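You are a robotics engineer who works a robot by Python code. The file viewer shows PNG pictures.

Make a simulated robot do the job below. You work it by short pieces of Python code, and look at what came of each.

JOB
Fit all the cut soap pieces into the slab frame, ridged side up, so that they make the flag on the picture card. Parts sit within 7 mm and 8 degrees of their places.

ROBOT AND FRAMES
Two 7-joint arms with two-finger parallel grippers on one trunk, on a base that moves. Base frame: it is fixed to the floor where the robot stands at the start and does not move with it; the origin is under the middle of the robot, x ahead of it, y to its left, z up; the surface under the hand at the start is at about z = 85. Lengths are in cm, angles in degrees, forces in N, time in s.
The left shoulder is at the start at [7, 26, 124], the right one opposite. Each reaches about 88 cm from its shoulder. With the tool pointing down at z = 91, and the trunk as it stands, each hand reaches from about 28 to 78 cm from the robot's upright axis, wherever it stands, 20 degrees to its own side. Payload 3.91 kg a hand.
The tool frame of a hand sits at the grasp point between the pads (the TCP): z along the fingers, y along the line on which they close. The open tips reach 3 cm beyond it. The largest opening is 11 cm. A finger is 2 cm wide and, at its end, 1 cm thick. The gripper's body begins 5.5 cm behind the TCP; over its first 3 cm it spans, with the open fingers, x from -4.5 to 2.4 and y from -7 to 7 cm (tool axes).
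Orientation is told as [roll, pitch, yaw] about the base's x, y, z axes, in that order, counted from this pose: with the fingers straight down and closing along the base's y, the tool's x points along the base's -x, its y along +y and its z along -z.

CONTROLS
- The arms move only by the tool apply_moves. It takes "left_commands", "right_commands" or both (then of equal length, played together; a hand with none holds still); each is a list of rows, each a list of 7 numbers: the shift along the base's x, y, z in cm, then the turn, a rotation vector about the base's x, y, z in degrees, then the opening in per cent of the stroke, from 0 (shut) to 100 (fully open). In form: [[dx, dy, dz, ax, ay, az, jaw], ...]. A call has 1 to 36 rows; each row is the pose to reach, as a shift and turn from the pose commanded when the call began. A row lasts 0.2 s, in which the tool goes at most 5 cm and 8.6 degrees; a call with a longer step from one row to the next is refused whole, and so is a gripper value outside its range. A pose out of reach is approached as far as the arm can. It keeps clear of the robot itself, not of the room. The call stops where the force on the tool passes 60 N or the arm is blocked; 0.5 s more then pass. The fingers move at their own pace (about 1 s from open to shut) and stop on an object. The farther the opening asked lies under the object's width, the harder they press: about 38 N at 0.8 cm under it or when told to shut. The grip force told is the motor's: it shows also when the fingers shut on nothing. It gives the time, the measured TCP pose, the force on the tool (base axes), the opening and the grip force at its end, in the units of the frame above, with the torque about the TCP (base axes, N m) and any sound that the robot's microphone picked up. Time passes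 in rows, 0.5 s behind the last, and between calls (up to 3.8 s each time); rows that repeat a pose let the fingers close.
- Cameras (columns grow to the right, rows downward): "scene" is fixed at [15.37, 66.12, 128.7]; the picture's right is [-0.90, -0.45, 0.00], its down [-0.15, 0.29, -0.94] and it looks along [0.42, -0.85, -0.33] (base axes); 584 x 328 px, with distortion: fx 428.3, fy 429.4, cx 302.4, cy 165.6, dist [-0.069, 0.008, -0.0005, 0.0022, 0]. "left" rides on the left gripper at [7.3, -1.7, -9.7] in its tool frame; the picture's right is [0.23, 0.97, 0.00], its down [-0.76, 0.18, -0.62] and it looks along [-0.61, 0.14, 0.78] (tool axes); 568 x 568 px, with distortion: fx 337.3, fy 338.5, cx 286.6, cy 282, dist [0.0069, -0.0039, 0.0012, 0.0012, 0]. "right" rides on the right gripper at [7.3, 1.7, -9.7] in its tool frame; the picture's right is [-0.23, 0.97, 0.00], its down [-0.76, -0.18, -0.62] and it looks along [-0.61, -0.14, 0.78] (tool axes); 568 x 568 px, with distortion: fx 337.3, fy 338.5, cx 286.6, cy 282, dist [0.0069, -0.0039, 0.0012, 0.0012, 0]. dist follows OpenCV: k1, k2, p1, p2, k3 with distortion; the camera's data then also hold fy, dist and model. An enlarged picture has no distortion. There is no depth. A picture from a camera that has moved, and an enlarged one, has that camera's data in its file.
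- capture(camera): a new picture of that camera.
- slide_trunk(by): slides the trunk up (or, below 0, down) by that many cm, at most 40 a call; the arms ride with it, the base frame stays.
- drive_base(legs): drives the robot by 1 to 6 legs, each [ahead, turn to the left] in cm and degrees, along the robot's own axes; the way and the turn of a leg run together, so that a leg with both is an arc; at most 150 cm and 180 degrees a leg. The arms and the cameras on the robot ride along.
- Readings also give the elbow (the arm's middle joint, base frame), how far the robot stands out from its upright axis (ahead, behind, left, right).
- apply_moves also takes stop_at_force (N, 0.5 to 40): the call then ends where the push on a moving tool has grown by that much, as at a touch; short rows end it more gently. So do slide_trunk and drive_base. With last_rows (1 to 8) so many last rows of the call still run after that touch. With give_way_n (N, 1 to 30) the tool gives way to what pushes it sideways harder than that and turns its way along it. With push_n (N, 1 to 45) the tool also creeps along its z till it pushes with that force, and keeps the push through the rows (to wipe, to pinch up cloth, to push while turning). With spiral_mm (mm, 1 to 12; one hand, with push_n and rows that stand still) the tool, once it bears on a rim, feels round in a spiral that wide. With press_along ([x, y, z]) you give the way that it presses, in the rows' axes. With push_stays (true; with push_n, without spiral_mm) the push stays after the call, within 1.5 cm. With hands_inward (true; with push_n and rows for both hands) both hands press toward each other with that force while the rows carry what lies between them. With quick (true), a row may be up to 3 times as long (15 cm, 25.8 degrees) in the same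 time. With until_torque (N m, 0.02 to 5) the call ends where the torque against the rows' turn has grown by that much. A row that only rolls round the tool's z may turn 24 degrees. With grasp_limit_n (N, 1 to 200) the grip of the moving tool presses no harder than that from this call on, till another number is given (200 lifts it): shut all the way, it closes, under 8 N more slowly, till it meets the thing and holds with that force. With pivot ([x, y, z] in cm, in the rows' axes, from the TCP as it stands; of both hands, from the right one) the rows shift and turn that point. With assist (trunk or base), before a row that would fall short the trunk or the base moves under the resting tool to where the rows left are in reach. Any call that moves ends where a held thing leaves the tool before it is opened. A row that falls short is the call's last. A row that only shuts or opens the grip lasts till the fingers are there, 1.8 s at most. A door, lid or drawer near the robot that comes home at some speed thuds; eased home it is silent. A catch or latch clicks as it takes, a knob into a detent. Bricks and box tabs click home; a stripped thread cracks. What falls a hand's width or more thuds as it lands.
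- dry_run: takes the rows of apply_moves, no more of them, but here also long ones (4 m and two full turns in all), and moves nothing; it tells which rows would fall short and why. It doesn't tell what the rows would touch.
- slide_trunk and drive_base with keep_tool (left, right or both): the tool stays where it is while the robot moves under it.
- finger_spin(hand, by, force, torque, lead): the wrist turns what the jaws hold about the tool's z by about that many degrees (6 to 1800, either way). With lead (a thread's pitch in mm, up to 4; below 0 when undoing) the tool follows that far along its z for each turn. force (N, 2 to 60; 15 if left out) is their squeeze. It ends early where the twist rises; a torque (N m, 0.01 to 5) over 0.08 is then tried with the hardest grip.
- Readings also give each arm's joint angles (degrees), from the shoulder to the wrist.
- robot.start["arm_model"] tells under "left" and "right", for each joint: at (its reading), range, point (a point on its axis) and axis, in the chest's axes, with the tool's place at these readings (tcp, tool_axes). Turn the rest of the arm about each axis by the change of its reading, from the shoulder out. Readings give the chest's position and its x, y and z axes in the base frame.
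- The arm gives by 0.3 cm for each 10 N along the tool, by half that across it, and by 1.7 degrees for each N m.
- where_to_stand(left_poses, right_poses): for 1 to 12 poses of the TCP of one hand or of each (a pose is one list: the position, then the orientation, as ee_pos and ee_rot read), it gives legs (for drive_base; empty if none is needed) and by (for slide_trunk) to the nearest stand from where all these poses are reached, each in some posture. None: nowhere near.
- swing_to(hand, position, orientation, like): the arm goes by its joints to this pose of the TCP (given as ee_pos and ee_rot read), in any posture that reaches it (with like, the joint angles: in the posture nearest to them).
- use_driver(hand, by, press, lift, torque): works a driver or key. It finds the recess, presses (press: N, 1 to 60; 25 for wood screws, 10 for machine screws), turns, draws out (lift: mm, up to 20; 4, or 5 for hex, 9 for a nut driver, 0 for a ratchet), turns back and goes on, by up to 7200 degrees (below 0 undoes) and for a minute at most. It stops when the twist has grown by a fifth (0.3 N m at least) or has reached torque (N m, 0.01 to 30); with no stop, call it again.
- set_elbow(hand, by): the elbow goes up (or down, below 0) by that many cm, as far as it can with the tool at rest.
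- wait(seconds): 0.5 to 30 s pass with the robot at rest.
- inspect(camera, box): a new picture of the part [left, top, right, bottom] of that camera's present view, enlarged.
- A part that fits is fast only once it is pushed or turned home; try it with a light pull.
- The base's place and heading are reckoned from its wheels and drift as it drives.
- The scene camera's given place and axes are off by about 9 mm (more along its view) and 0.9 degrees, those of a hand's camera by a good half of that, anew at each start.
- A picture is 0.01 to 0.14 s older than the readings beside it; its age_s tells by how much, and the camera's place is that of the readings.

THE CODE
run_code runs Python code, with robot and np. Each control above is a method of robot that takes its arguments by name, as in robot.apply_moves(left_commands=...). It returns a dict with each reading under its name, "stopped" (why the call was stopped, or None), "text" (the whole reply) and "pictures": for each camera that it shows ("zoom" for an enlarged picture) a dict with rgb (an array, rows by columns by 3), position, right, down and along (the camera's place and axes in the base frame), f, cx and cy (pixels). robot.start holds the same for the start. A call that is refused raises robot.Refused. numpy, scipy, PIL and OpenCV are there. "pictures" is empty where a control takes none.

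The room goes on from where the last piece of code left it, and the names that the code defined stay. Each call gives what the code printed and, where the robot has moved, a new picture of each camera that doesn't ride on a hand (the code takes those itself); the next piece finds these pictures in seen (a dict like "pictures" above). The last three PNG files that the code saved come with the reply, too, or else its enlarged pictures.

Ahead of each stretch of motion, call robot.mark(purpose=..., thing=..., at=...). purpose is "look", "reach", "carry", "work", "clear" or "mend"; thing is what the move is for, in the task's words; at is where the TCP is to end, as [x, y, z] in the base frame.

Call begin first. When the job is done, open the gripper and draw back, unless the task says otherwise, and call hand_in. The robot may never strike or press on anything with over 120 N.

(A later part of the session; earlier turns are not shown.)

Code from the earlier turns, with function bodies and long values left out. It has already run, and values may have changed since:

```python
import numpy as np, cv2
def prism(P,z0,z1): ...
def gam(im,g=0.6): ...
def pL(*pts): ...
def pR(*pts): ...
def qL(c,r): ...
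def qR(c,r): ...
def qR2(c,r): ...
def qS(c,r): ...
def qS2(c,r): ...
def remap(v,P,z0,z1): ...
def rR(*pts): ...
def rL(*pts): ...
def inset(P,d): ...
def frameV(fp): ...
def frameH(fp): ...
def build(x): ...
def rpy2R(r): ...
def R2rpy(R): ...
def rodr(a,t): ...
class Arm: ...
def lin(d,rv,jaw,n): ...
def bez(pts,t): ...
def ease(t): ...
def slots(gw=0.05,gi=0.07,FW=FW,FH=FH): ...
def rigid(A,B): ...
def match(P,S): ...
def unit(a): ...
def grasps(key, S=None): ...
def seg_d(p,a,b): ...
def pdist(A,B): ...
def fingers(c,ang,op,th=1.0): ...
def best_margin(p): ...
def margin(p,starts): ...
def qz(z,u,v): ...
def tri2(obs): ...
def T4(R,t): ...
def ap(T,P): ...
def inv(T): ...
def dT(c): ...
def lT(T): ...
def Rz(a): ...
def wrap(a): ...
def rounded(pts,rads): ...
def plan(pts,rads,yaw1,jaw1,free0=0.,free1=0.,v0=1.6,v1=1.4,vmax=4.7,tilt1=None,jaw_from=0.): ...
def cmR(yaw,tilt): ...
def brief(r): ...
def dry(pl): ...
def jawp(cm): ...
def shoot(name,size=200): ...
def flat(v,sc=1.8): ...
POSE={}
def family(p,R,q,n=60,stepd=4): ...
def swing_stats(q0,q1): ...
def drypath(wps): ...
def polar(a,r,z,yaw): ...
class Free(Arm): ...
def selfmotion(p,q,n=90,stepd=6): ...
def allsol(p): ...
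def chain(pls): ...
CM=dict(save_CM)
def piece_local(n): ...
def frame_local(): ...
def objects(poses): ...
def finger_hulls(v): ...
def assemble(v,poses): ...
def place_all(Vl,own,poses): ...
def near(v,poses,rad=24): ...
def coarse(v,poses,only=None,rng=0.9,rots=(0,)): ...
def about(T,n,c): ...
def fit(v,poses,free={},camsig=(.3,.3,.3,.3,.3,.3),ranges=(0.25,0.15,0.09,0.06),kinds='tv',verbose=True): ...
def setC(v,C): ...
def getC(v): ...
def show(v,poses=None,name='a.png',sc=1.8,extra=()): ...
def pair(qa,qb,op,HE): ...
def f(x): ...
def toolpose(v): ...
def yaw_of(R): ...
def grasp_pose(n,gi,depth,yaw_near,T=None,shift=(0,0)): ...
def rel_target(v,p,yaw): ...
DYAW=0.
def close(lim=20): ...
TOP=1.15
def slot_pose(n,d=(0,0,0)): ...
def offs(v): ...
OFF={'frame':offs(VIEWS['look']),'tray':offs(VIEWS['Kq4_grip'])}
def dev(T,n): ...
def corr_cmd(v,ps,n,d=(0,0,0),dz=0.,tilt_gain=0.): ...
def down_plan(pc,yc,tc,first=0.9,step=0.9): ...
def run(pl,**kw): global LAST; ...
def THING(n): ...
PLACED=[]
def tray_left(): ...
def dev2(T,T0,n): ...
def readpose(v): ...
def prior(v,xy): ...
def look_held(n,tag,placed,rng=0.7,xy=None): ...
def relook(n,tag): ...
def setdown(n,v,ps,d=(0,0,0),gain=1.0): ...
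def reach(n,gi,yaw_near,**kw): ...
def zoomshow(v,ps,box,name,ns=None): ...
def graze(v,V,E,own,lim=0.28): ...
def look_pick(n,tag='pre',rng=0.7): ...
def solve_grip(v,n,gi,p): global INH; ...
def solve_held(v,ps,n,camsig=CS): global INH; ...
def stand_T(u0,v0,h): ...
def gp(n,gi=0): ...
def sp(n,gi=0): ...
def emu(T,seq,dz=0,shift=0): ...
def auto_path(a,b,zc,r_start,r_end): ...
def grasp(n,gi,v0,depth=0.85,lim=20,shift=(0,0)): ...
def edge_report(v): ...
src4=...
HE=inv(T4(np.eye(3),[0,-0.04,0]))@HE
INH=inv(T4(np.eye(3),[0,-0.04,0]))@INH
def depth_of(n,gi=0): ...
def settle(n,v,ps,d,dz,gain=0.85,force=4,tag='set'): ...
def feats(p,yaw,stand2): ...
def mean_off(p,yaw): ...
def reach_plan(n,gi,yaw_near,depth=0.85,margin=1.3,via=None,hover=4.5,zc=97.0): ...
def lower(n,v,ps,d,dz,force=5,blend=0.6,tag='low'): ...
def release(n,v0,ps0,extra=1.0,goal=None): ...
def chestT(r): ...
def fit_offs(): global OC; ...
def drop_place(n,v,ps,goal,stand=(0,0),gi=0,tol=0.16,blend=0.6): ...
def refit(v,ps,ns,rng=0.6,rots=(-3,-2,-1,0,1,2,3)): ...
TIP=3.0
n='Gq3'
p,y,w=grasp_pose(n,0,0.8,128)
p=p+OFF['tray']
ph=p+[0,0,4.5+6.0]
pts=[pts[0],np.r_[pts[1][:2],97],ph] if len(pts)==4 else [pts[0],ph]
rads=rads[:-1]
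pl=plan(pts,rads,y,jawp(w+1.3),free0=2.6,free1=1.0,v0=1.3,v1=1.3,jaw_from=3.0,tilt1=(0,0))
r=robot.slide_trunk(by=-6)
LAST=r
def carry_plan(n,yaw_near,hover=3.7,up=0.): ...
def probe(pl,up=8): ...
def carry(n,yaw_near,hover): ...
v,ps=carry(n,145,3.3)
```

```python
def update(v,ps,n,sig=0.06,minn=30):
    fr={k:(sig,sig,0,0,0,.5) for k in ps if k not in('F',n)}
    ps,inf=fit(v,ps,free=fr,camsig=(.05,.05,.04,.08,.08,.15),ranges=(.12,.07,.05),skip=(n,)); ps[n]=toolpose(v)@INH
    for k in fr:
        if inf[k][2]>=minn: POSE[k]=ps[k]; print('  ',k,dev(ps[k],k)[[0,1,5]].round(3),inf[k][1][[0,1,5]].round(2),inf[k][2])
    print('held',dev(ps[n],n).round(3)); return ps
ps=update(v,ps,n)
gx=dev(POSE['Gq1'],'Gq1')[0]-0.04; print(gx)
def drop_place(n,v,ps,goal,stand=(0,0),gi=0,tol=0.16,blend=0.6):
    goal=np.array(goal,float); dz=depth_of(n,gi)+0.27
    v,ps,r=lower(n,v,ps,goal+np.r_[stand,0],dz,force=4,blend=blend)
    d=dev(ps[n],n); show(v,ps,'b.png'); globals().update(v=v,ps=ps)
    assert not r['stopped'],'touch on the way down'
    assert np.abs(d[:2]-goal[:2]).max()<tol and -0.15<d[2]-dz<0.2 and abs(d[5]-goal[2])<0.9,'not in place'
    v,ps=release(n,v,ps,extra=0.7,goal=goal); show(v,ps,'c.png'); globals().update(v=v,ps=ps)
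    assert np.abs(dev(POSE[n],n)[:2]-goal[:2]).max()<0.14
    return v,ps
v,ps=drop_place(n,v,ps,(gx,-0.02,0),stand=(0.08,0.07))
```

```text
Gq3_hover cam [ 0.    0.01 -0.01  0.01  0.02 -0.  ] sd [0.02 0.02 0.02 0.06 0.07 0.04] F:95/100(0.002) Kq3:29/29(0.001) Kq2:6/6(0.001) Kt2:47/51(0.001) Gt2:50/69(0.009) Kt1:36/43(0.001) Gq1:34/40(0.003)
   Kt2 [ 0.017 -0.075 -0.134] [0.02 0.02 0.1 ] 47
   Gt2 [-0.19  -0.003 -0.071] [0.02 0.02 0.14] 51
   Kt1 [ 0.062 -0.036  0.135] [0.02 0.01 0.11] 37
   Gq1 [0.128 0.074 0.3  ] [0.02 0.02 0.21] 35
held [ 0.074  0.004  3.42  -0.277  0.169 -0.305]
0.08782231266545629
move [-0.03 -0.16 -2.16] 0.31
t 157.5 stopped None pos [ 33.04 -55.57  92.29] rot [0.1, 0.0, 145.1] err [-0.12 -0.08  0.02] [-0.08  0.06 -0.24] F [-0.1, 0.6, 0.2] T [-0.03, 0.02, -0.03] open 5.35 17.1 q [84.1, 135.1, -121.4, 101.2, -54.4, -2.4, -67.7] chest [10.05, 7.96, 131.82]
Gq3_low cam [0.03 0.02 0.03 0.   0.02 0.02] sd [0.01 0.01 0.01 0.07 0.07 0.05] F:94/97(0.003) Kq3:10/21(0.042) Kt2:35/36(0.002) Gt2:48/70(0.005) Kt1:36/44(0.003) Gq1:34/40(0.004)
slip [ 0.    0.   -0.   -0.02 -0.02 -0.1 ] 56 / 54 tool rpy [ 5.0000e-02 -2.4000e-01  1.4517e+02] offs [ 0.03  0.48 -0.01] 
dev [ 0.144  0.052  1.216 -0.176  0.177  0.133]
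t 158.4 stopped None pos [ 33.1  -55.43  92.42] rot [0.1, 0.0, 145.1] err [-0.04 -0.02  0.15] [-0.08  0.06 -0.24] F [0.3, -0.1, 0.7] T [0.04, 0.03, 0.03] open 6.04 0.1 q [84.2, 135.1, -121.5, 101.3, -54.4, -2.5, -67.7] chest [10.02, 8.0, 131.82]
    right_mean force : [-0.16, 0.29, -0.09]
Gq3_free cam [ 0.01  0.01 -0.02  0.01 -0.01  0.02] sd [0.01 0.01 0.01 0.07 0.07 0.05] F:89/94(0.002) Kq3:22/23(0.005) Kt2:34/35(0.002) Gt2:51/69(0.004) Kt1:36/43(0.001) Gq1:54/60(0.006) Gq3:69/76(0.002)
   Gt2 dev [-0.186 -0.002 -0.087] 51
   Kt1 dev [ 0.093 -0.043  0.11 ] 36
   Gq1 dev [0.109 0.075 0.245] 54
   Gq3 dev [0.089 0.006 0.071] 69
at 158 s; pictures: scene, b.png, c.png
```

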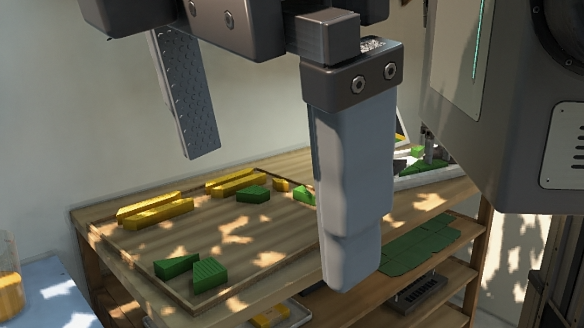

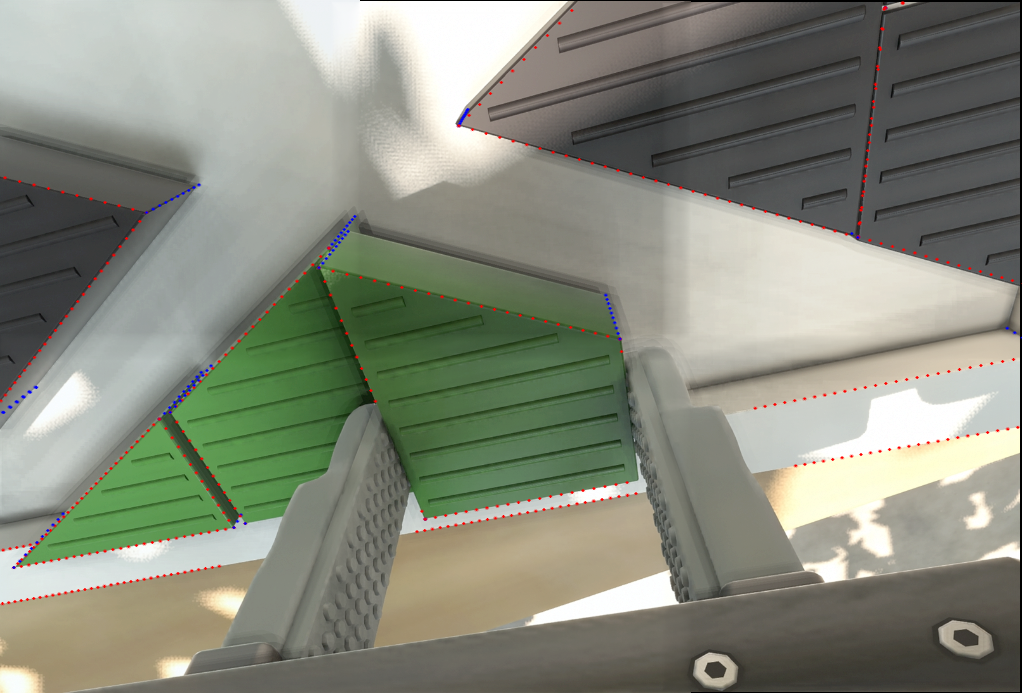

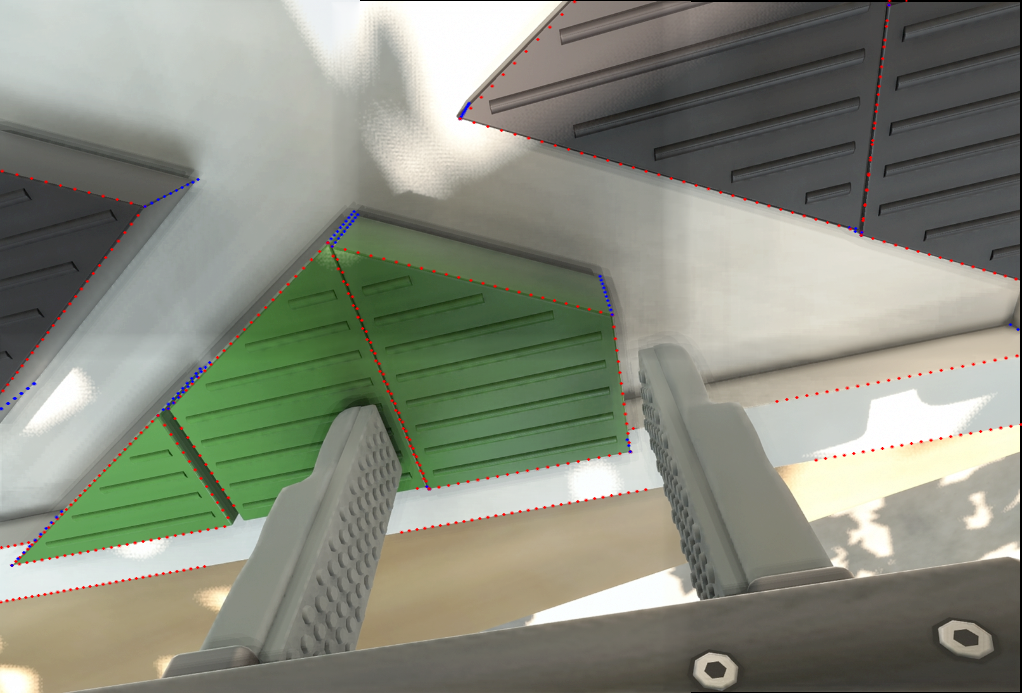

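```python
src4=src4.replace("if not inner: out.append((a,b,'g'))","if not inner and own[a] not in PLACED: out.append((a,b,'g'))"); 
_ns={}; exec(src4[src4.index('def graze'):],globals())
POSE['Kt1']=slot_pose('Kt1',(0.01,-0.01,0.05))
def reach(n,gi,yaw_near,**kw):
    fit_offs()
    for zc in (97.5,99,100.5):
        pl,p=reach_plan(n,gi,yaw_near,zc=zc,**kw)
        if dry(pl): break
    else: raise RuntimeError('no path')
    robot.mark(purpose='reach',thing=THING(n),at=[float(a) for a in p])
    run(pl); return look_pick(n)
n='Gt1'; v,ps=reach(n,0,49,depth=0.95)
v,ps=grasp(n,0,v,depth=0.95); show(v,ps,'b.png')
v,ps=carry(n,29,3.3); show(v,ps)
```

```text
t 163.5 stopped None pos [65.65 19.76 94.82] rot [0.0, 0.2, 48.8] err [-0.01 -0.09  0.05] [-0.15  0.13 -0.03] F [0.7, -0.1, 0.2] T [0.05, -0.01, -0.02] open 4.54 0.0 q [89.0, 10.4, -111.7, 79.7, -68.5, 2.9, 134.7] chest [10.06, 8.01, 131.86]
Gt1_pre cam [ 0.01 -0.04  0.03  0.    0.01 -0.06] sd [0.01 0.03 0.03 0.1  0.1  0.15] Gq2:32/32(0.002) Gt1:65/65(0.003)
piece [ 0.03 -0.01  0.    0.    0.    0.03] 65 offs [-0.3   0.02 -0.06] rpy [ 0.06  0.18 48.79]
t 165.9 stopped None pos [65.44 19.97 90.37] rot [0.0, 0.2, 48.8] err [-0.13  0.14  0.22] [-0.15  0.13 -0.11] F [0.3, -0.1, 0.0] T [-0.01, -0.02, -0.01] open 3.15 19.1 q [84.2, 9.0, -113.1, 75.1, -65.5, 0.5, 131.9] chest [10.1, 8.04, 131.85]
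    right_mean force : [0.04, -0.05, -0.15]
Gt1_grip cam [-0.02 -0.03 -0.01 -0.   -0.01 -0.13] sd [0.01 0.02 0.02 0.1  0.09 0.14] Gq2:30/32(0.004) Gt1:51/53(0.004)
moved [-0.09  0.08 -0.    0.    0.    1.05] depth 0.84 in hand [[0.01, 1.65, 2.16], [6.51, -1.76, 2.17], [-1.7, -1.6, 2.15]]
path up 0.7 26
t 171.4 stopped None pos [ 30.86 -58.03  94.55] rot [0.1, 0.1, 27.5] err [-0.05 -0.06  0.02] [0.04 0.13 0.1 ] F [-0.6, -0.1, -0.5] T [0.05, 0.01, -0.04] open 3.15 18.4 q [81.7, 138.5, -116.4, 98.3, -57.7, 1.7, 44.6] chest [10.02, 7.96, 131.36]
Gt1_hover cam [-0.1   0.08  0.1   0.11  0.06 -0.08] sd [0.01 0.01 0.01 0.05 0.05 0.03] F:152/170(0.005) Kq3:47/76(0.004) Gt4:38/60(0.009) Kq1:42/50(0.005) Gt2:1/4(0.029) Kt1:27/33(0.005) Gq1:23/25(0.012) Gq3:24/25(0.004)
slip [ 0.    0.01 -0.   -0.   -0.01  0.04] 45 / 51 tool rpy [ 0.29  0.13 27.51] offs [ 0.25  0.53 -0.18] 
dev [ 0.092  0.067  3.537 -0.173  0.122  0.108]
at 171 s; pictures: scene, b.png, a.png
```

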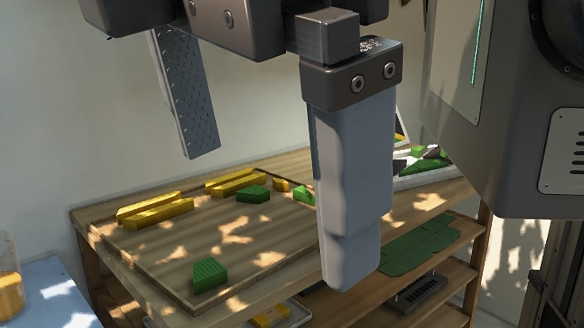

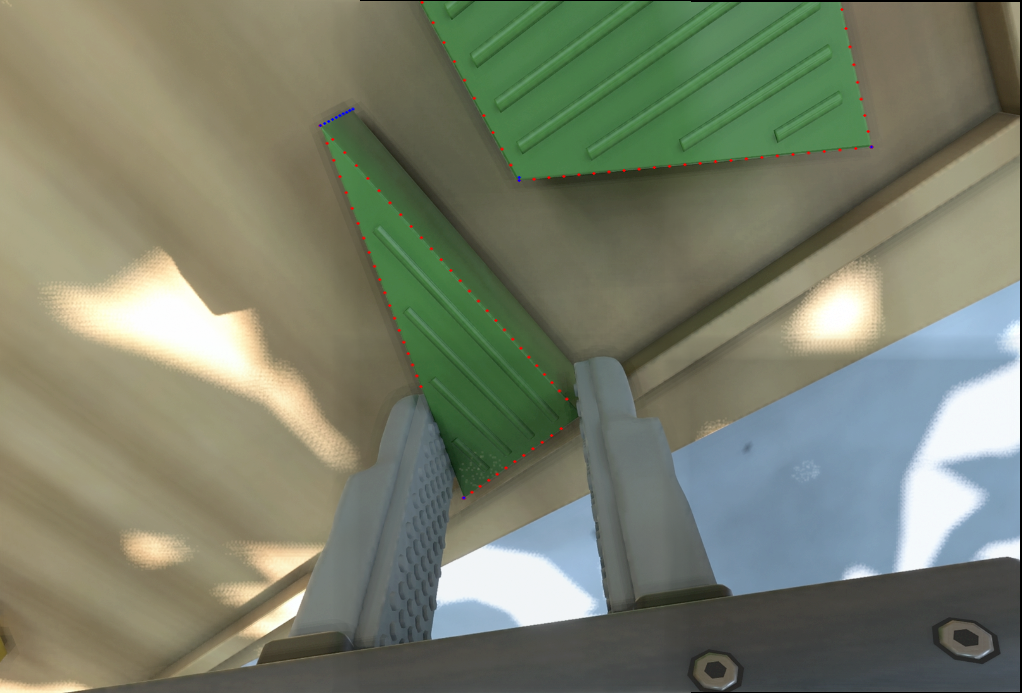

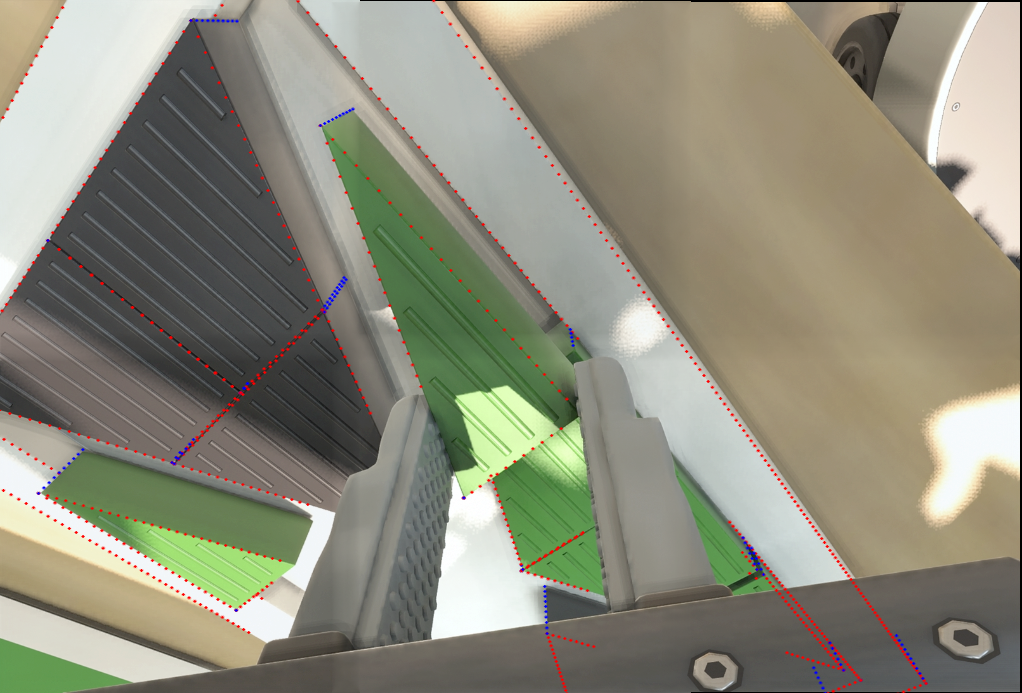

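```python
ps=update(v,ps,n)
gx=dev(POSE['Gq3'],'Gq3')[0]-0.02
v,ps=drop_place(n,v,ps,(gx,-0.02,0),stand=(0.06,0.07))
n='Gq4'; v,ps=reach(n,0,76,depth=0.88)
v,ps=grasp(n,0,v,depth=0.88); show(v,ps,'b.png')
v,ps=carry(n,145,3.3); show(v,ps); ps=update(v,ps,n)
```

```text
Gt1_hover cam [-0.01  0.   -0.01 -0.01 -0.03  0.  ] sd [0.01 0.01 0.02 0.05 0.05 0.03] F:157/171(0.004) Kq3:57/76(0.005) Gt4:52/59(0.007) Kq1:40/50(0.003) Gt2:3/4(0.008) Kt1:32/33(0.003) Gq1:22/25(0.005) Gq3:22/25(0.001)
   Kq3 [ 0.024 -0.034  0.047] [0.01 0.01 0.12] 60
   Gt4 [-0.063 -0.027 -0.061] [0.01 0.02 0.19] 52
   Kq1 [ 0.022 -0.064 -0.133] [0.01 0.01 0.2 ] 45
   Kt1 [ 0.03  -0.041  0.167] [0.01 0.01 0.21] 32
held [ 0.094  0.064  3.527 -0.147  0.13   0.112]
move [-0.03 -0.1  -2.34] -0.11
t 172.9 stopped None pos [ 30.78 -58.09  92.23] rot [0.1, 0.0, 27.5] err [-0.1  -0.02  0.04] [0.09 0.05 0.21] F [1.0, 0.2, -0.4] T [0.04, 0.0, 0.04] open 3.15 18.3 q [84.8, 137.4, -120.7, 95.9, -55.7, 0.5, 43.4] chest [10.04, 7.94, 131.36]
Gt1_low cam [ 0.03  0.04  0.01  0.09 -0.06 -0.08] sd [0.01 0.01 0.01 0.06 0.06 0.06] F:57/112(0.025) Kq3:66/73(0.009) Gt4:55/56(0.006) Kq1:31/37(0.003) Kt1:20/27(0.017) Gq1:5/5(0.003) Gq3:22/22(0.001)
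slip [ 0.    0.01  0.    0.   -0.    0.02] 45 / 51 tool rpy [ 0.24 -0.06 27.51] offs [ 0.22  0.54 -0.02] 
dev [ 0.174  0.136  1.037 -0.042  0.263  0.107]
t 174.1 stopped None pos [ 30.74 -57.98  92.34] rot [0.0, 0.0, 27.1] err [-0.08 -0.07  0.15] [ 0.    0.   -0.19] F [0.2, -0.3, -0.3] T [0.0, -0.01, -0.01] open 4.07 0.0 q [84.8, 137.7, -120.6, 96.6, -55.7, 0.0, 44.1] chest [10.04, 7.95, 131.36]
    right_mean force : [0.02, -0.33, -0.11]
Gt1_free cam [-0.02  0.06  0.06 -0.02 -0.06 -0.37] sd [0.01 0.01 0.01 0.06 0.06 0.05] F:97/108(0.004) Kq3:61/71(0.009) Gt4:48/49(0.003) Kq1:34/39(0.003) Kt1:25/27(0.010) Gq1:10/10(0.002) Gq3:43/43(0.002) Gt1:57/67(0.004)
   Kq3 dev [ 0.04  -0.05   0.421] 66
   Gt4 dev [-0.06  -0.06  -0.151] 49
   Kq1 dev [-0.014 -0.085 -0.177] 38
   Gq3 dev [ 0.098 -0.016  0.008] 43
   Gt1 dev [ 0.036  0.207 -0.915] 59
Traceback (most recent call last):
  File "code89", line 4, in <module>
    v,ps=drop_place(n,v,ps,(gx,-0.02,0),stand=(0.06,0.07))
         ~~~~~~~~~~^^^^^^^^^^^^^^^^^^^^^^^^^^^^^^^^^^^^^^^
  File "code87", line 17, in drop_place
    assert np.abs(dev(POSE[n],n)[:2]-goal[:2]).max()<0.14
           ^^^^^^^^^^^^^^^^^^^^^^^^^^^^^^^^^^^^^^^^^^^^^^
AssertionError
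at 174 s; pictures: scene, b.png, c.png
```

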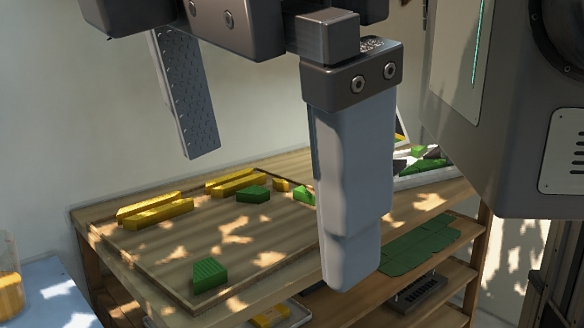

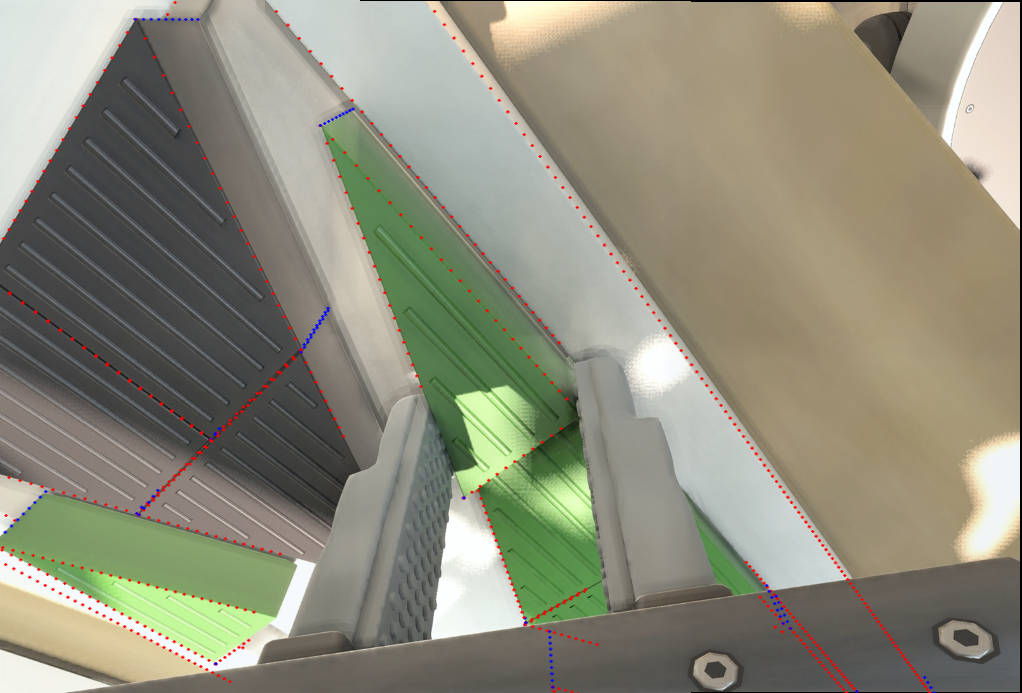

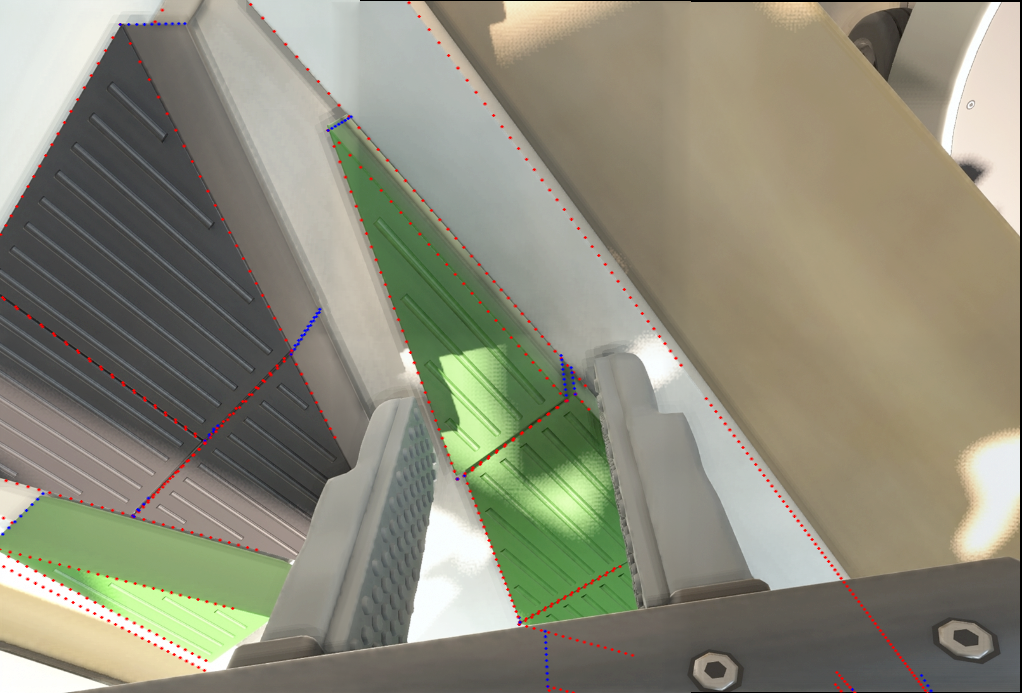

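```python
Tt=toolpose(v); L=ap(inv(Tt)@POSE[n],piece_local(n)[:3]); print(L.round(2),LAST['right_opening'])
tipz=Tt[2,3]-TIP-(POSE['F'][2,3]+TOP); print('tip over tops',tipz)
hyp=L[np.argsort(L[:,1])[:2]]; yh=np.interp(1.7,np.sort(hyp[:,0]),hyp[np.argsort(hyp[:,0]),1]); gap=yh+LAST['right_opening']/2
d=dev(POSE[n],n); need=0.894*(d[1]+0.04)+0.447*(d[0]-0.05); print(gap,need)
ex,ey=Tt[:3,0]*[1,1,0],Tt[:3,1]*[1,1,0]; dn=np.array([0,0,-(tipz+0.7)]); j=CM['jaw']
W=[ex*1.0+[0,0,0.1],ex*1.7,ex*1.7+dn*.6,ex*1.7+dn]+[ex*1.7+dn+ey*t for t in (gap*0.7,gap+need*.4,gap+need*.8,gap+need+0.03,gap+need+0.03)]
rows=[[float(a) for a in w_]+[0,0,0,j] for w_ in W]
robot.mark(purpose='mend',thing='green triangle soap piece, nudged to the wall',at=[float(a) for a in CM['p']+W[-1]])
r=run(dict(rows=rows,p=CM['p']+W[-1],yaw=CM['yaw'],jaw=j,tilt=CM['tilt']),stop_at_force=2.5)
v0=v; v=shoot('Gt1_mend_x'); setC(v,prior(v,Tt[:3,3]+W[-1])@HE); ps[n]=slot_pose(n,(0.05,0,0))
D,sc=coarse(v,ps,only=[k for k in ps if k!=n],rng=0.4); setC(v,inv(D)@getC(v))
ps=refit(v,ps,[n],rng=0.25,rots=(-1,0,1)); show(v,ps)
```

```text
[[-0.18  1.36  3.26]
 [ 6.35 -1.98  3.24]
 [-1.85 -1.9   3.26]] 4.07
tip over tops 0.2602566445726495
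0.10226416587075637 0.21471859608003113
t 175.8 stopped stopped in row 4 (right hand): the force on the tool changed by as much as was asked; the commanded pose now lies on the row's line, as far along as the tool got pos [ 29.39 -58.67  91.97] rot [0.1, 0.0, 27.1] err [ 0.24 -0.29  0.74] [ 0.09  0.05 -0.19] F [-0.9, -0.8, -0.2] T [0.0, -0.01, -0.01] open 3.86 0.0 q [84.7, 138.8, -121.7, 95.0, -54.5, 1.0, 41.7] chest [10.11, 7.86, 131.39]
    stopped in row 4 (right hand) : the force on the tool changed by as much as was asked; the commanded pose now lies on the row's line, as far along as the tool got
Gt1_mend_x cam [ 0.01  0.08  0.01  0.01 -0.12 -0.05] sd [0.01 0.01 0.01 0.06 0.05 0.03] F:104/107(0.003) Kq3:63/75(0.011) Gt4:39/39(0.003) Kq1:39/42(0.004) Kt1:40/42(0.006) Gq3:24/24(0.001) Gt1:51/66(0.009)
   Kq3 [ 0.023 -0.057  0.423] [0.01 0.01 0.14] 68
   Gt4 [-0.056 -0.059 -0.11 ] [0.01 0.02 0.21] 39
   Kq1 [-0.028 -0.093 -0.188] [0.01 0.01 0.21] 39
   Kt1 [ 0.039 -0.047  0.184] [0.01 0.01 0.13] 41
   Gq3 [ 0.074 -0.025 -0.059] [0.01 0.01 0.22] 24
   Gt1 [ 0.05   0.077 -0.428] [0.01 0.01 0.15] 51
at 176 s; pictures: scene, a.png
```

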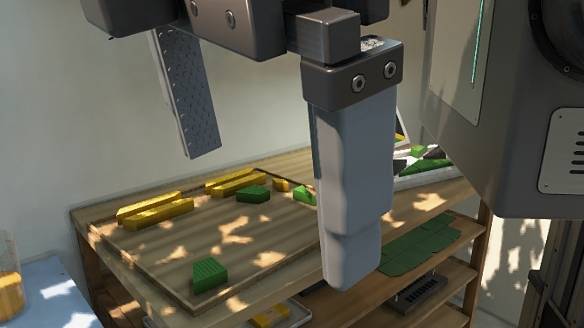

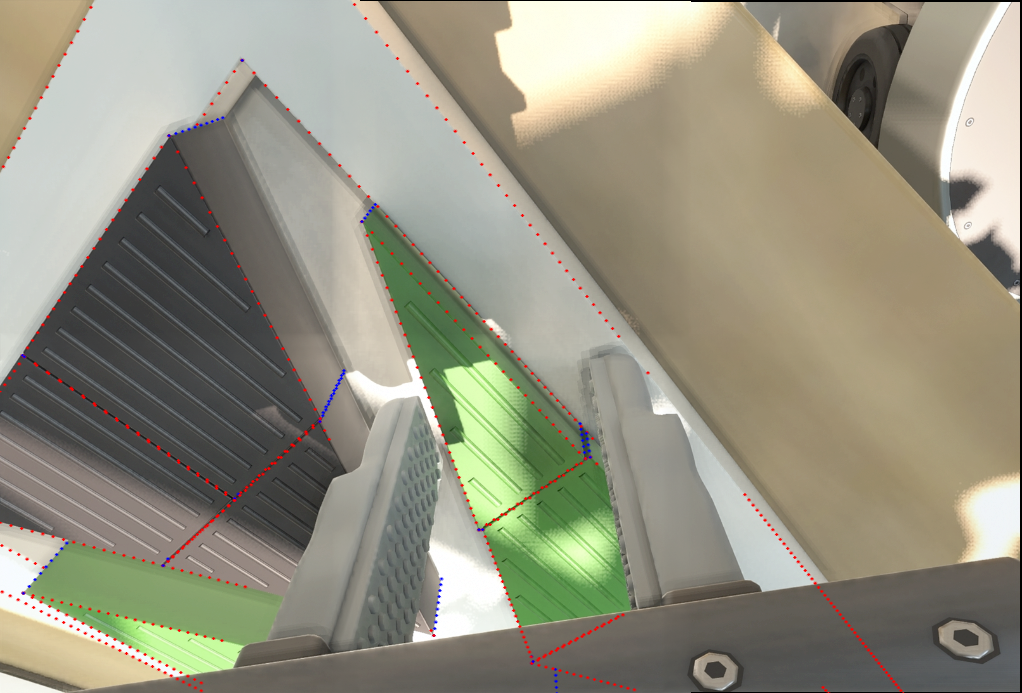

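```python
POSE[n]=ps[n]
Tt=toolpose(v); L=ap(inv(Tt)@POSE[n],piece_local(n)[:3]); print(L.round(2))
CM['p']=Tt[:3,3]+offs(v0); CM['p'][2]=LAST['right_ee_pos'][2]
tipz=Tt[2,3]-TIP-(POSE['F'][2,3]+TOP); print('tip over tops',tipz)
hyp=L[np.argsort(L[:,1])[:2]]; yh=np.interp(0,np.sort(hyp[:,0]),hyp[np.argsort(hyp[:,0]),1]); gap=yh+3.86/2
d=dev(POSE[n],n); need=0.894*(d[1]+0.04)+0.447*(d[0]-0.04); print(gap,need)
dn=np.array([0,0,-(tipz+0.7)]); back=min(gap-0.25,0)
W=[ey*back,ey*back+dn*.5,ey*back+dn]+[dn+ey*t for t in (gap-0.05,gap+need*.5,gap+need+0.04,gap+need+0.04)]
rows=[[float(a) for a in w_]+[0,0,0,j] for w_ in W]
r=run(dict(rows=rows,p=CM['p']+W[-1],yaw=CM['yaw'],jaw=j,tilt=CM['tilt']),stop_at_force=2.5)
v=shoot('Gt1_mend2_x'); setC(v,prior(v,Tt[:3,3]+W[-1])@HE); ps[n]=slot_pose(n,(0.04,0,0))
D,sc=coarse(v,ps,only=[k for k in ps if k!=n],rng=0.4); setC(v,inv(D)@getC(v))
ps=refit(v,ps,[n],rng=0.15,rots=(-1,0,1)); show(v,ps)
```

```text
[[-1.7   1.55  2.88]
 [ 4.8  -1.85  2.86]
 [-3.4  -1.7   2.88]]
tip over tops -0.1247311286007573
0.166834295288939 0.10956448678886921
t 177.4 stopped None pos [ 29.02 -58.4   91.49] rot [0.0, 0.0, 27.1] err [-0.25  0.01  0.1 ] [ 0.    0.   -0.19] F [1.1, -2.0, -0.7] T [-0.05, -0.01, 0.04] open 3.89 1.0 q [85.3, 138.9, -122.7, 95.0, -54.0, 0.5, 41.5] chest [10.07, 7.98, 131.32]
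Gt1_mend2_x cam [-0.01  0.04  0.02  0.   -0.11 -0.1 ] sd [0.01 0.01 0.01 0.06 0.05 0.04] F:89/93(0.003) Kq3:68/75(0.010) Gt4:38/38(0.003) Kq1:37/37(0.003) Kt1:36/37(0.002) Gq3:23/24(0.003) Gt1:45/54(0.006)
   Kq3 [ 0.02  -0.055  0.417] [0.01 0.01 0.13] 72
   Gt4 [-0.053 -0.065 -0.074] [0.02 0.02 0.22] 38
   Kq1 [-0.032 -0.097 -0.152] [0.01 0.01 0.21] 37
   Kt1 [ 0.039 -0.053  0.175] [0.01 0.01 0.13] 36
   Gq3 [ 0.042 -0.043  0.016] [0.02 0.01 0.22] 23
   Gt1 [-0.035 -0.067  0.197] [0.01 0.01 0.15] 48
at 177 s; pictures: scene, a.png
```

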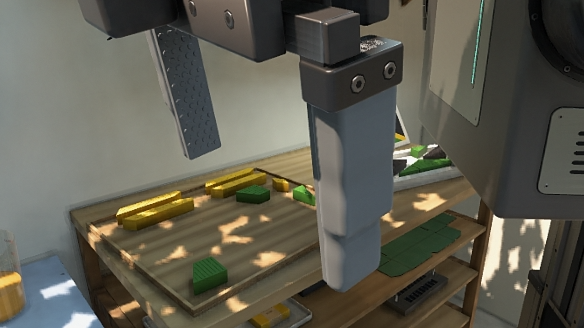

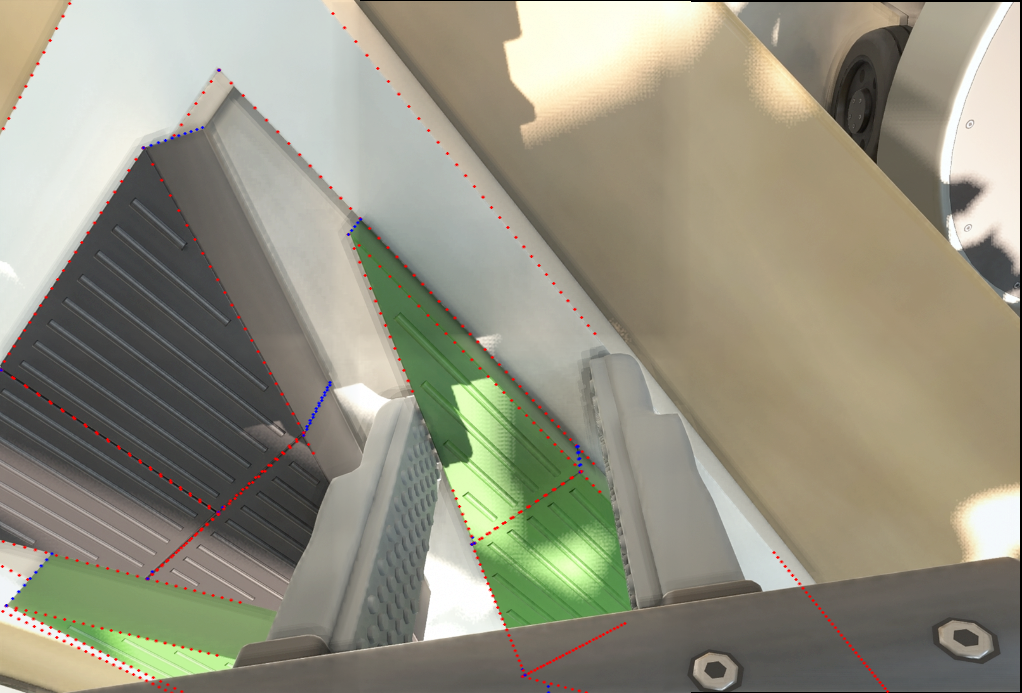

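```python
for k in ('Gt1','Gq3','Kt1'): POSE[k]=ps[k]
def reach(n,gi,yaw_near,pre=None,**kw):
    fit_offs(); p0=CM['p'].copy()
    for zc in (97.5,99,100.5):
        if pre is not None: CM['p']=p0+pre
        pl,p=reach_plan(n,gi,yaw_near,zc=zc,**kw); CM['p']=p0.copy()
        if pre is not None:
            pl['rows']=[[float(a) for a in pre]+[0,0,0,CM['jaw']]]+[[float(r[i]+pre[i]) for i in range(3)]+r[3:] for r in pl['rows']]
        if dry(pl): break
    else: raise RuntimeError('no path')
    robot.mark(purpose='reach',thing=THING(n),at=[float(a) for a in p])
    run(pl); return look_pick(n)
n='Gq4'; v,ps=reach(n,0,76,depth=0.88,pre=-ey*0.35)
v,ps=grasp(n,0,v,depth=0.88); show(v,ps,'b.png')
v,ps=carry(n,145,3.3); show(v,ps); ps=update(v,ps,n)
```

```text
t 181.3 stopped None pos [ 68.99 -15.84  94.96] rot [0.1, -0.3, 75.6] err [-0.29 -0.12  0.12] [ 0.32  0.02 -0.04] F [-0.2, 0.3, 0.3] T [0.02, 0.02, -0.02] open 6.76 0.0 q [86.5, 63.0, -104.9, 104.0, -72.7, -5.7, 78.0] chest [10.12, 7.94, 130.78]
Gq4_pre cam [-0.04  0.02  0.01 -0.   -0.01 -0.02] sd [0.01 0.02 0.02 0.08 0.07 0.07] Y3:65/68(0.003) Y4:72/72(0.001) YD:11/12(0.005) Gq4:69/77(0.006)
piece [0.   0.01 0.   0.   0.   0.19] 69 offs [ 0.    0.41 -0.06] rpy [ 0.19 -0.36 75.65]
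t 183.6 stopped None pos [ 69.37 -15.53  90.4 ] rot [0.2, -0.1, 75.7] err [-0.1   0.1   0.18] [ 0.15  0.17 -0.12] F [0.0, 0.2, 1.7] T [0.01, -0.02, 0.04] open 5.36 18.2 q [80.4, 60.8, -105.6, 98.9, -66.9, -8.0, 74.7] chest [10.12, 7.98, 130.78]
    right_mean force : [0.13, 0.05, -0.05]
Gq4_grip cam [ 0.03 -0.01 -0.08 -0.01  0.03 -0.15] sd [0.01 0.01 0.02 0.08 0.07 0.08] Y3:47/47(0.005) Y4:58/58(0.002) YD:8/8(0.005) Gq4:58/58(0.003)
moved [ 0.08 -0.04  0.    0.    0.01 -0.22] depth 0.88 in hand [[-4.09, -2.71, 2.12], [-1.37, 2.73, 2.15], [2.34, 2.73, 2.13], [2.34, -2.71, 2.1]]
path up 0.7 18
t 187.7 stopped None pos [ 42.47 -61.98  94.67] rot [0.1, 0.1, 145.1] err [-0.28 -0.05  0.18] [-0.14 -0.02  0.01] F [0.4, 0.2, -0.3] T [-0.01, 0.02, 0.0] open 5.36 18.0 q [73.2, 119.5, -114.1, 83.3, -52.1, 12.2, -65.4] chest [10.23, 8.06, 131.01]
Gq4_hover cam [ 0.02  0.07 -0.06 -0.23 -0.04 -0.14] sd [0.01 0.01 0.01 0.04 0.05 0.02] F:172/203(0.006) Kq4:40/49(0.012) Kq3:16/29(0.024) Gt4:50/50(0.006) Kq2:23/30(0.015) Kq1:54/60(0.009) Kt2:21/33(0.024) Kt1:26/40(0.007) Gq1:23/24(0.003) Gq3:33/33(0.003) Gt1:6/6(0.003)
slip [-0.    0.    0.    0.03  0.03 -0.01] 58 / 58 tool rpy [2.3000e-01 1.4000e-01 1.4495e+02] offs [ 0.17  0.48 -0.09] 
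dev [ 0.041 -0.181  3.448  0.334  0.115 -0.147]
Gq4_hover cam [ 0.01  0.01  0.   -0.01 -0.01  0.01] sd [0.01 0.01 0.01 0.04 0.06 0.02] F:180/203(0.005) Kq4:43/49(0.008) Kq3:30/30(0.002) Gt4:50/50(0.002) Kq2:30/30(0.003) Kq1:53/59(0.006) Kt2:29/33(0.005) Kt1:34/41(0.003) Gq1:22/23(0.001) Gq3:34/34(0.002) Gt1:6/6(0.001)
   Kq4 [0.03  0.062 0.12 ] [0.01 0.01 0.23] 43
   Kq3 [-0.006  0.011 -0.013] [0.01 0.01 0.22] 30
   Gt4 [-0.07   0.014  0.015] [0.01 0.02 0.13] 50
   Kq2 [ 0.004 -0.032  0.255] [0.01 0.01 0.28] 30
   Kq1 [ 0.005 -0.066 -0.108] [0.01 0.01 0.2 ] 53
   Kt1 [ 0.073 -0.027  0.084] [0.01 0.01 0.15] 38
   Gq3 [ 0.03  -0.063  0.148] [0.01 0.02 0.24] 34
held [ 0.033 -0.179  3.448  0.347  0.117 -0.134]
at 188 s; pictures: scene, b.png, a.png
```

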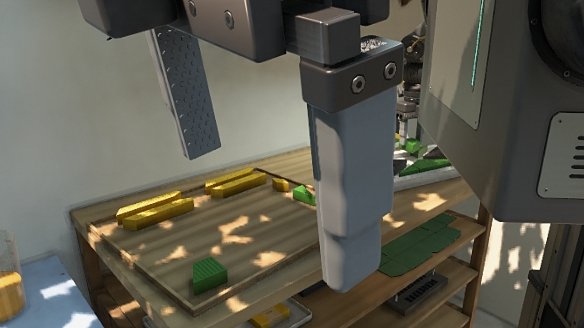

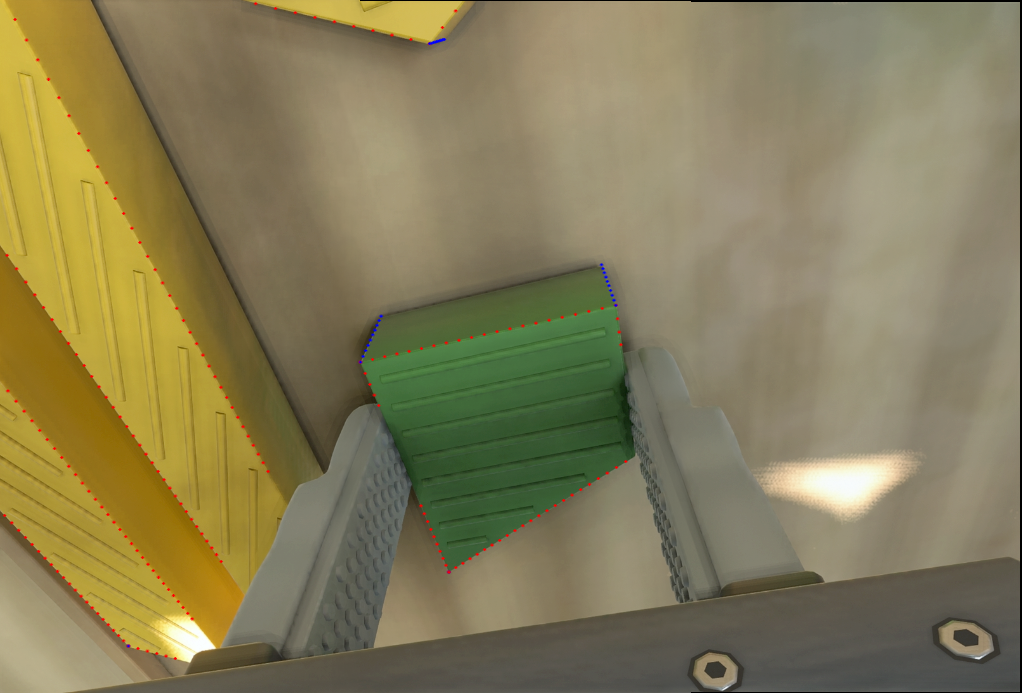

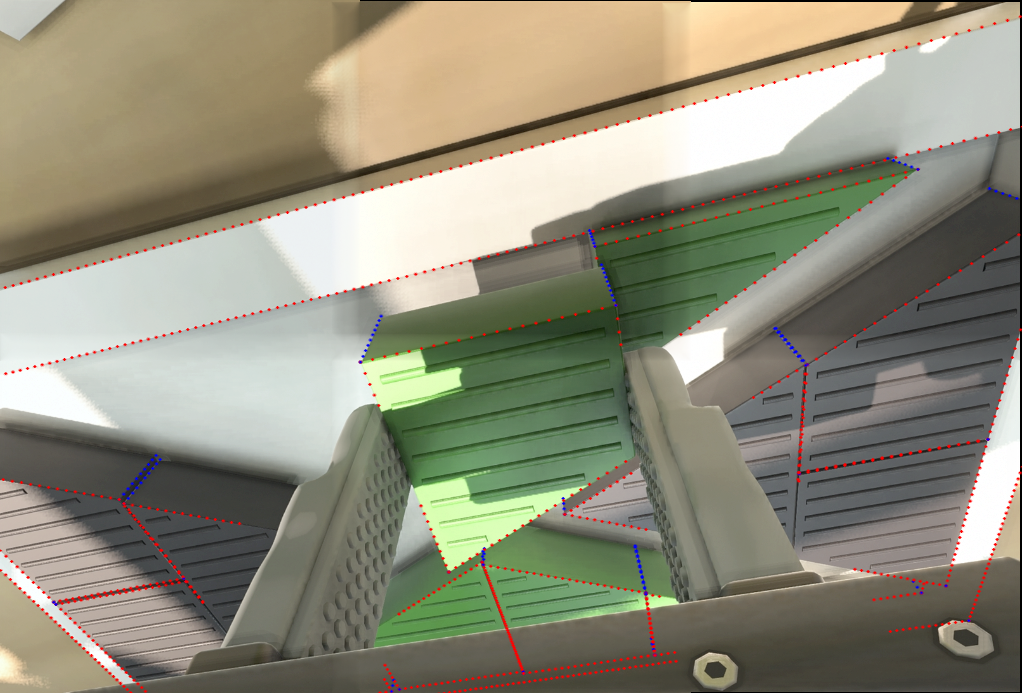

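```python
def release(n,v0,ps0,extra=1.0,goal=None,dz=None):
    j=jawp(LAST['right_opening']+extra); d=dev(ps0[n],n); s_=np.zeros(3)
    if goal is not None and (np.linalg.norm(d[:2]-goal[:2])>0.04 or d[2]-dz>0.1):
        s_=POSE['F'][:3,:3]@np.r_[np.array(goal[:2])-d[:2],0]; assert np.linalg.norm(s_)<0.25
        s_[2]=min(0,dz-d[2])
    rows=[[float(s_[0]),float(s_[1]),float(s_[2]*t),0,0,0,0.] for t in (.5,1,1)] if s_.any() else []
    robot.mark(purpose='clear',thing=THING(n),at=[float(a) for a in CM['p']+[0,0,6]])
    run(dict(rows=rows+[[float(s_[0]),float(s_[1]),float(s_[2]),0,0,0,j]],p=CM['p']+s_,yaw=CM['yaw'],jaw=j,tilt=CM['tilt']))
    v=shoot(n+'_free'); v.op=j*.11+0.1; setC(v,T4(np.eye(3),s_)@getC(v0)); ps=dict(ps0); d[:2]+=(POSE['F'][:3,:3].T@s_)[:2]; ps[n]=slot_pose(n,(d[0],d[1],d[5]))
    fr={k:(.03,.03,0,0,0,.4) for k in ps if k not in ('F',n)}
    D,sc=coarse(v,ps,only=[k for k in ps if k!=n],rng=0.15); setC(v,inv(D)@getC(v))
    D,sc=coarse(v,ps,only=[n],rng=0.15,rots=(-1,0,1)); ps[n]=D@ps[n]; fr[n]=(.1,.1,0.01,0,0,1)
    ps,inf=fit(v,ps,free=fr,camsig=(.06,.06,.07,.1,.1,.25),ranges=(.1,.07,.05))
    for k in fr:
        if k==n or inf[k][2]>35: POSE[k]=ps[k]; print('  ',k,'dev',dev(ps[k],k)[[0,1,5]].round(3),inf[k][2])
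    if n not in PLACED: PLACED.append(n)
    OFF['frame']=offs(v); return v,ps
def drop_place(n,v,ps,goal,stand=(0,0),gi=0,tol=0.18,blend=0.6):
    goal=np.array(goal,float); dz=depth_of(n,gi)+0.27
    v,ps,r=lower(n,v,ps,goal+np.r_[stand,0],dz+0.17,force=4,blend=blend)
    d=dev(ps[n],n); show(v,ps,'b.png'); globals().update(v=v,ps=ps)
    assert not r['stopped'],'touch on the way down'
    assert np.abs(d[:2]-goal[:2]).max()<tol and -0.12<d[2]-dz<0.45 and abs(d[5]-goal[2])<0.9,'not in place'
    v,ps=release(n,v,ps,extra=0.7,goal=goal,dz=dz); show(v,ps,'c.png'); globals().update(v=v,ps=ps)
    assert np.abs(dev(POSE[n],n)[:2]-goal[:2]).max()<0.14
    return v,ps
v,ps=drop_place(n,v,ps,(-0.04,0.03,0),stand=(-0.07,-0.07))
n='Gq2'; v,ps=reach(n,0,67,depth=0.88)
v,ps=grasp(n,0,v,depth=0.88); show(v,ps,'b.png')
v,ps=carry(n,145,3.3); show(v,ps); ps=update(v,ps,n)
```

```text
move [ 0.08  0.09 -2.07] 0.13
t 189.1 stopped None pos [ 42.63 -61.79  92.68] rot [0.1, 0.1, 145.1] err [-0.2   0.05  0.25] [-0.14 -0.02 -0.13] F [-1.1, 0.1, -0.6] T [0.0, 0.01, 0.01] open 5.36 18.1 q [75.5, 118.0, -118.9, 82.1, -49.2, 11.8, -64.9] chest [10.25, 8.06, 131.01]
Gq4_low cam [ 0.02  0.11 -0.   -0.21  0.02 -0.14] sd [0.01 0.01 0.01 0.05 0.07 0.02] F:142/162(0.005) Kq4:40/41(0.004) Kq3:17/17(0.002) Gt4:43/49(0.003) Kq2:21/21(0.004) Kq1:37/43(0.007) Kt2:25/31(0.022) Kt1:34/46(0.005) Gq1:8/11(0.009) Gq3:11/11(0.007)
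slip [-0.01 -0.    0.    0.03  0.04 -0.07] 58 / 58 tool rpy [1.7000e-01 4.0000e-02 1.4496e+02] offs [ 0.14  0.42 -0.1 ] 
dev [-0.14  -0.18   1.392  0.235  0.171 -0.129]
Traceback (most recent call last):
  File "code93", line 28, in <module>
    v,ps=drop_place(n,v,ps,(-0.04,0.03,0),stand=(-0.07,-0.07))
         ~~~~~~~~~~^^^^^^^^^^^^^^^^^^^^^^^^^^^^^^^^^^^^^^^^^^^
  File "code93", line 24, in drop_place
    assert np.abs(d[:2]-goal[:2]).max()<tol and -0.12<d[2]-dz<0.45 and abs(d[5]-goal[2])<0.9,'not in place'
           ^^^^^^^^^^^^^^^^^^^^^^^^^^^^^^^^^^^^^^^^^^^^^^^^^^^^^^^^^^^^^^^^^^^^^^^^^^^^^^^^^
AssertionError: not in place
at 189 s; pictures: scene, b.png
```

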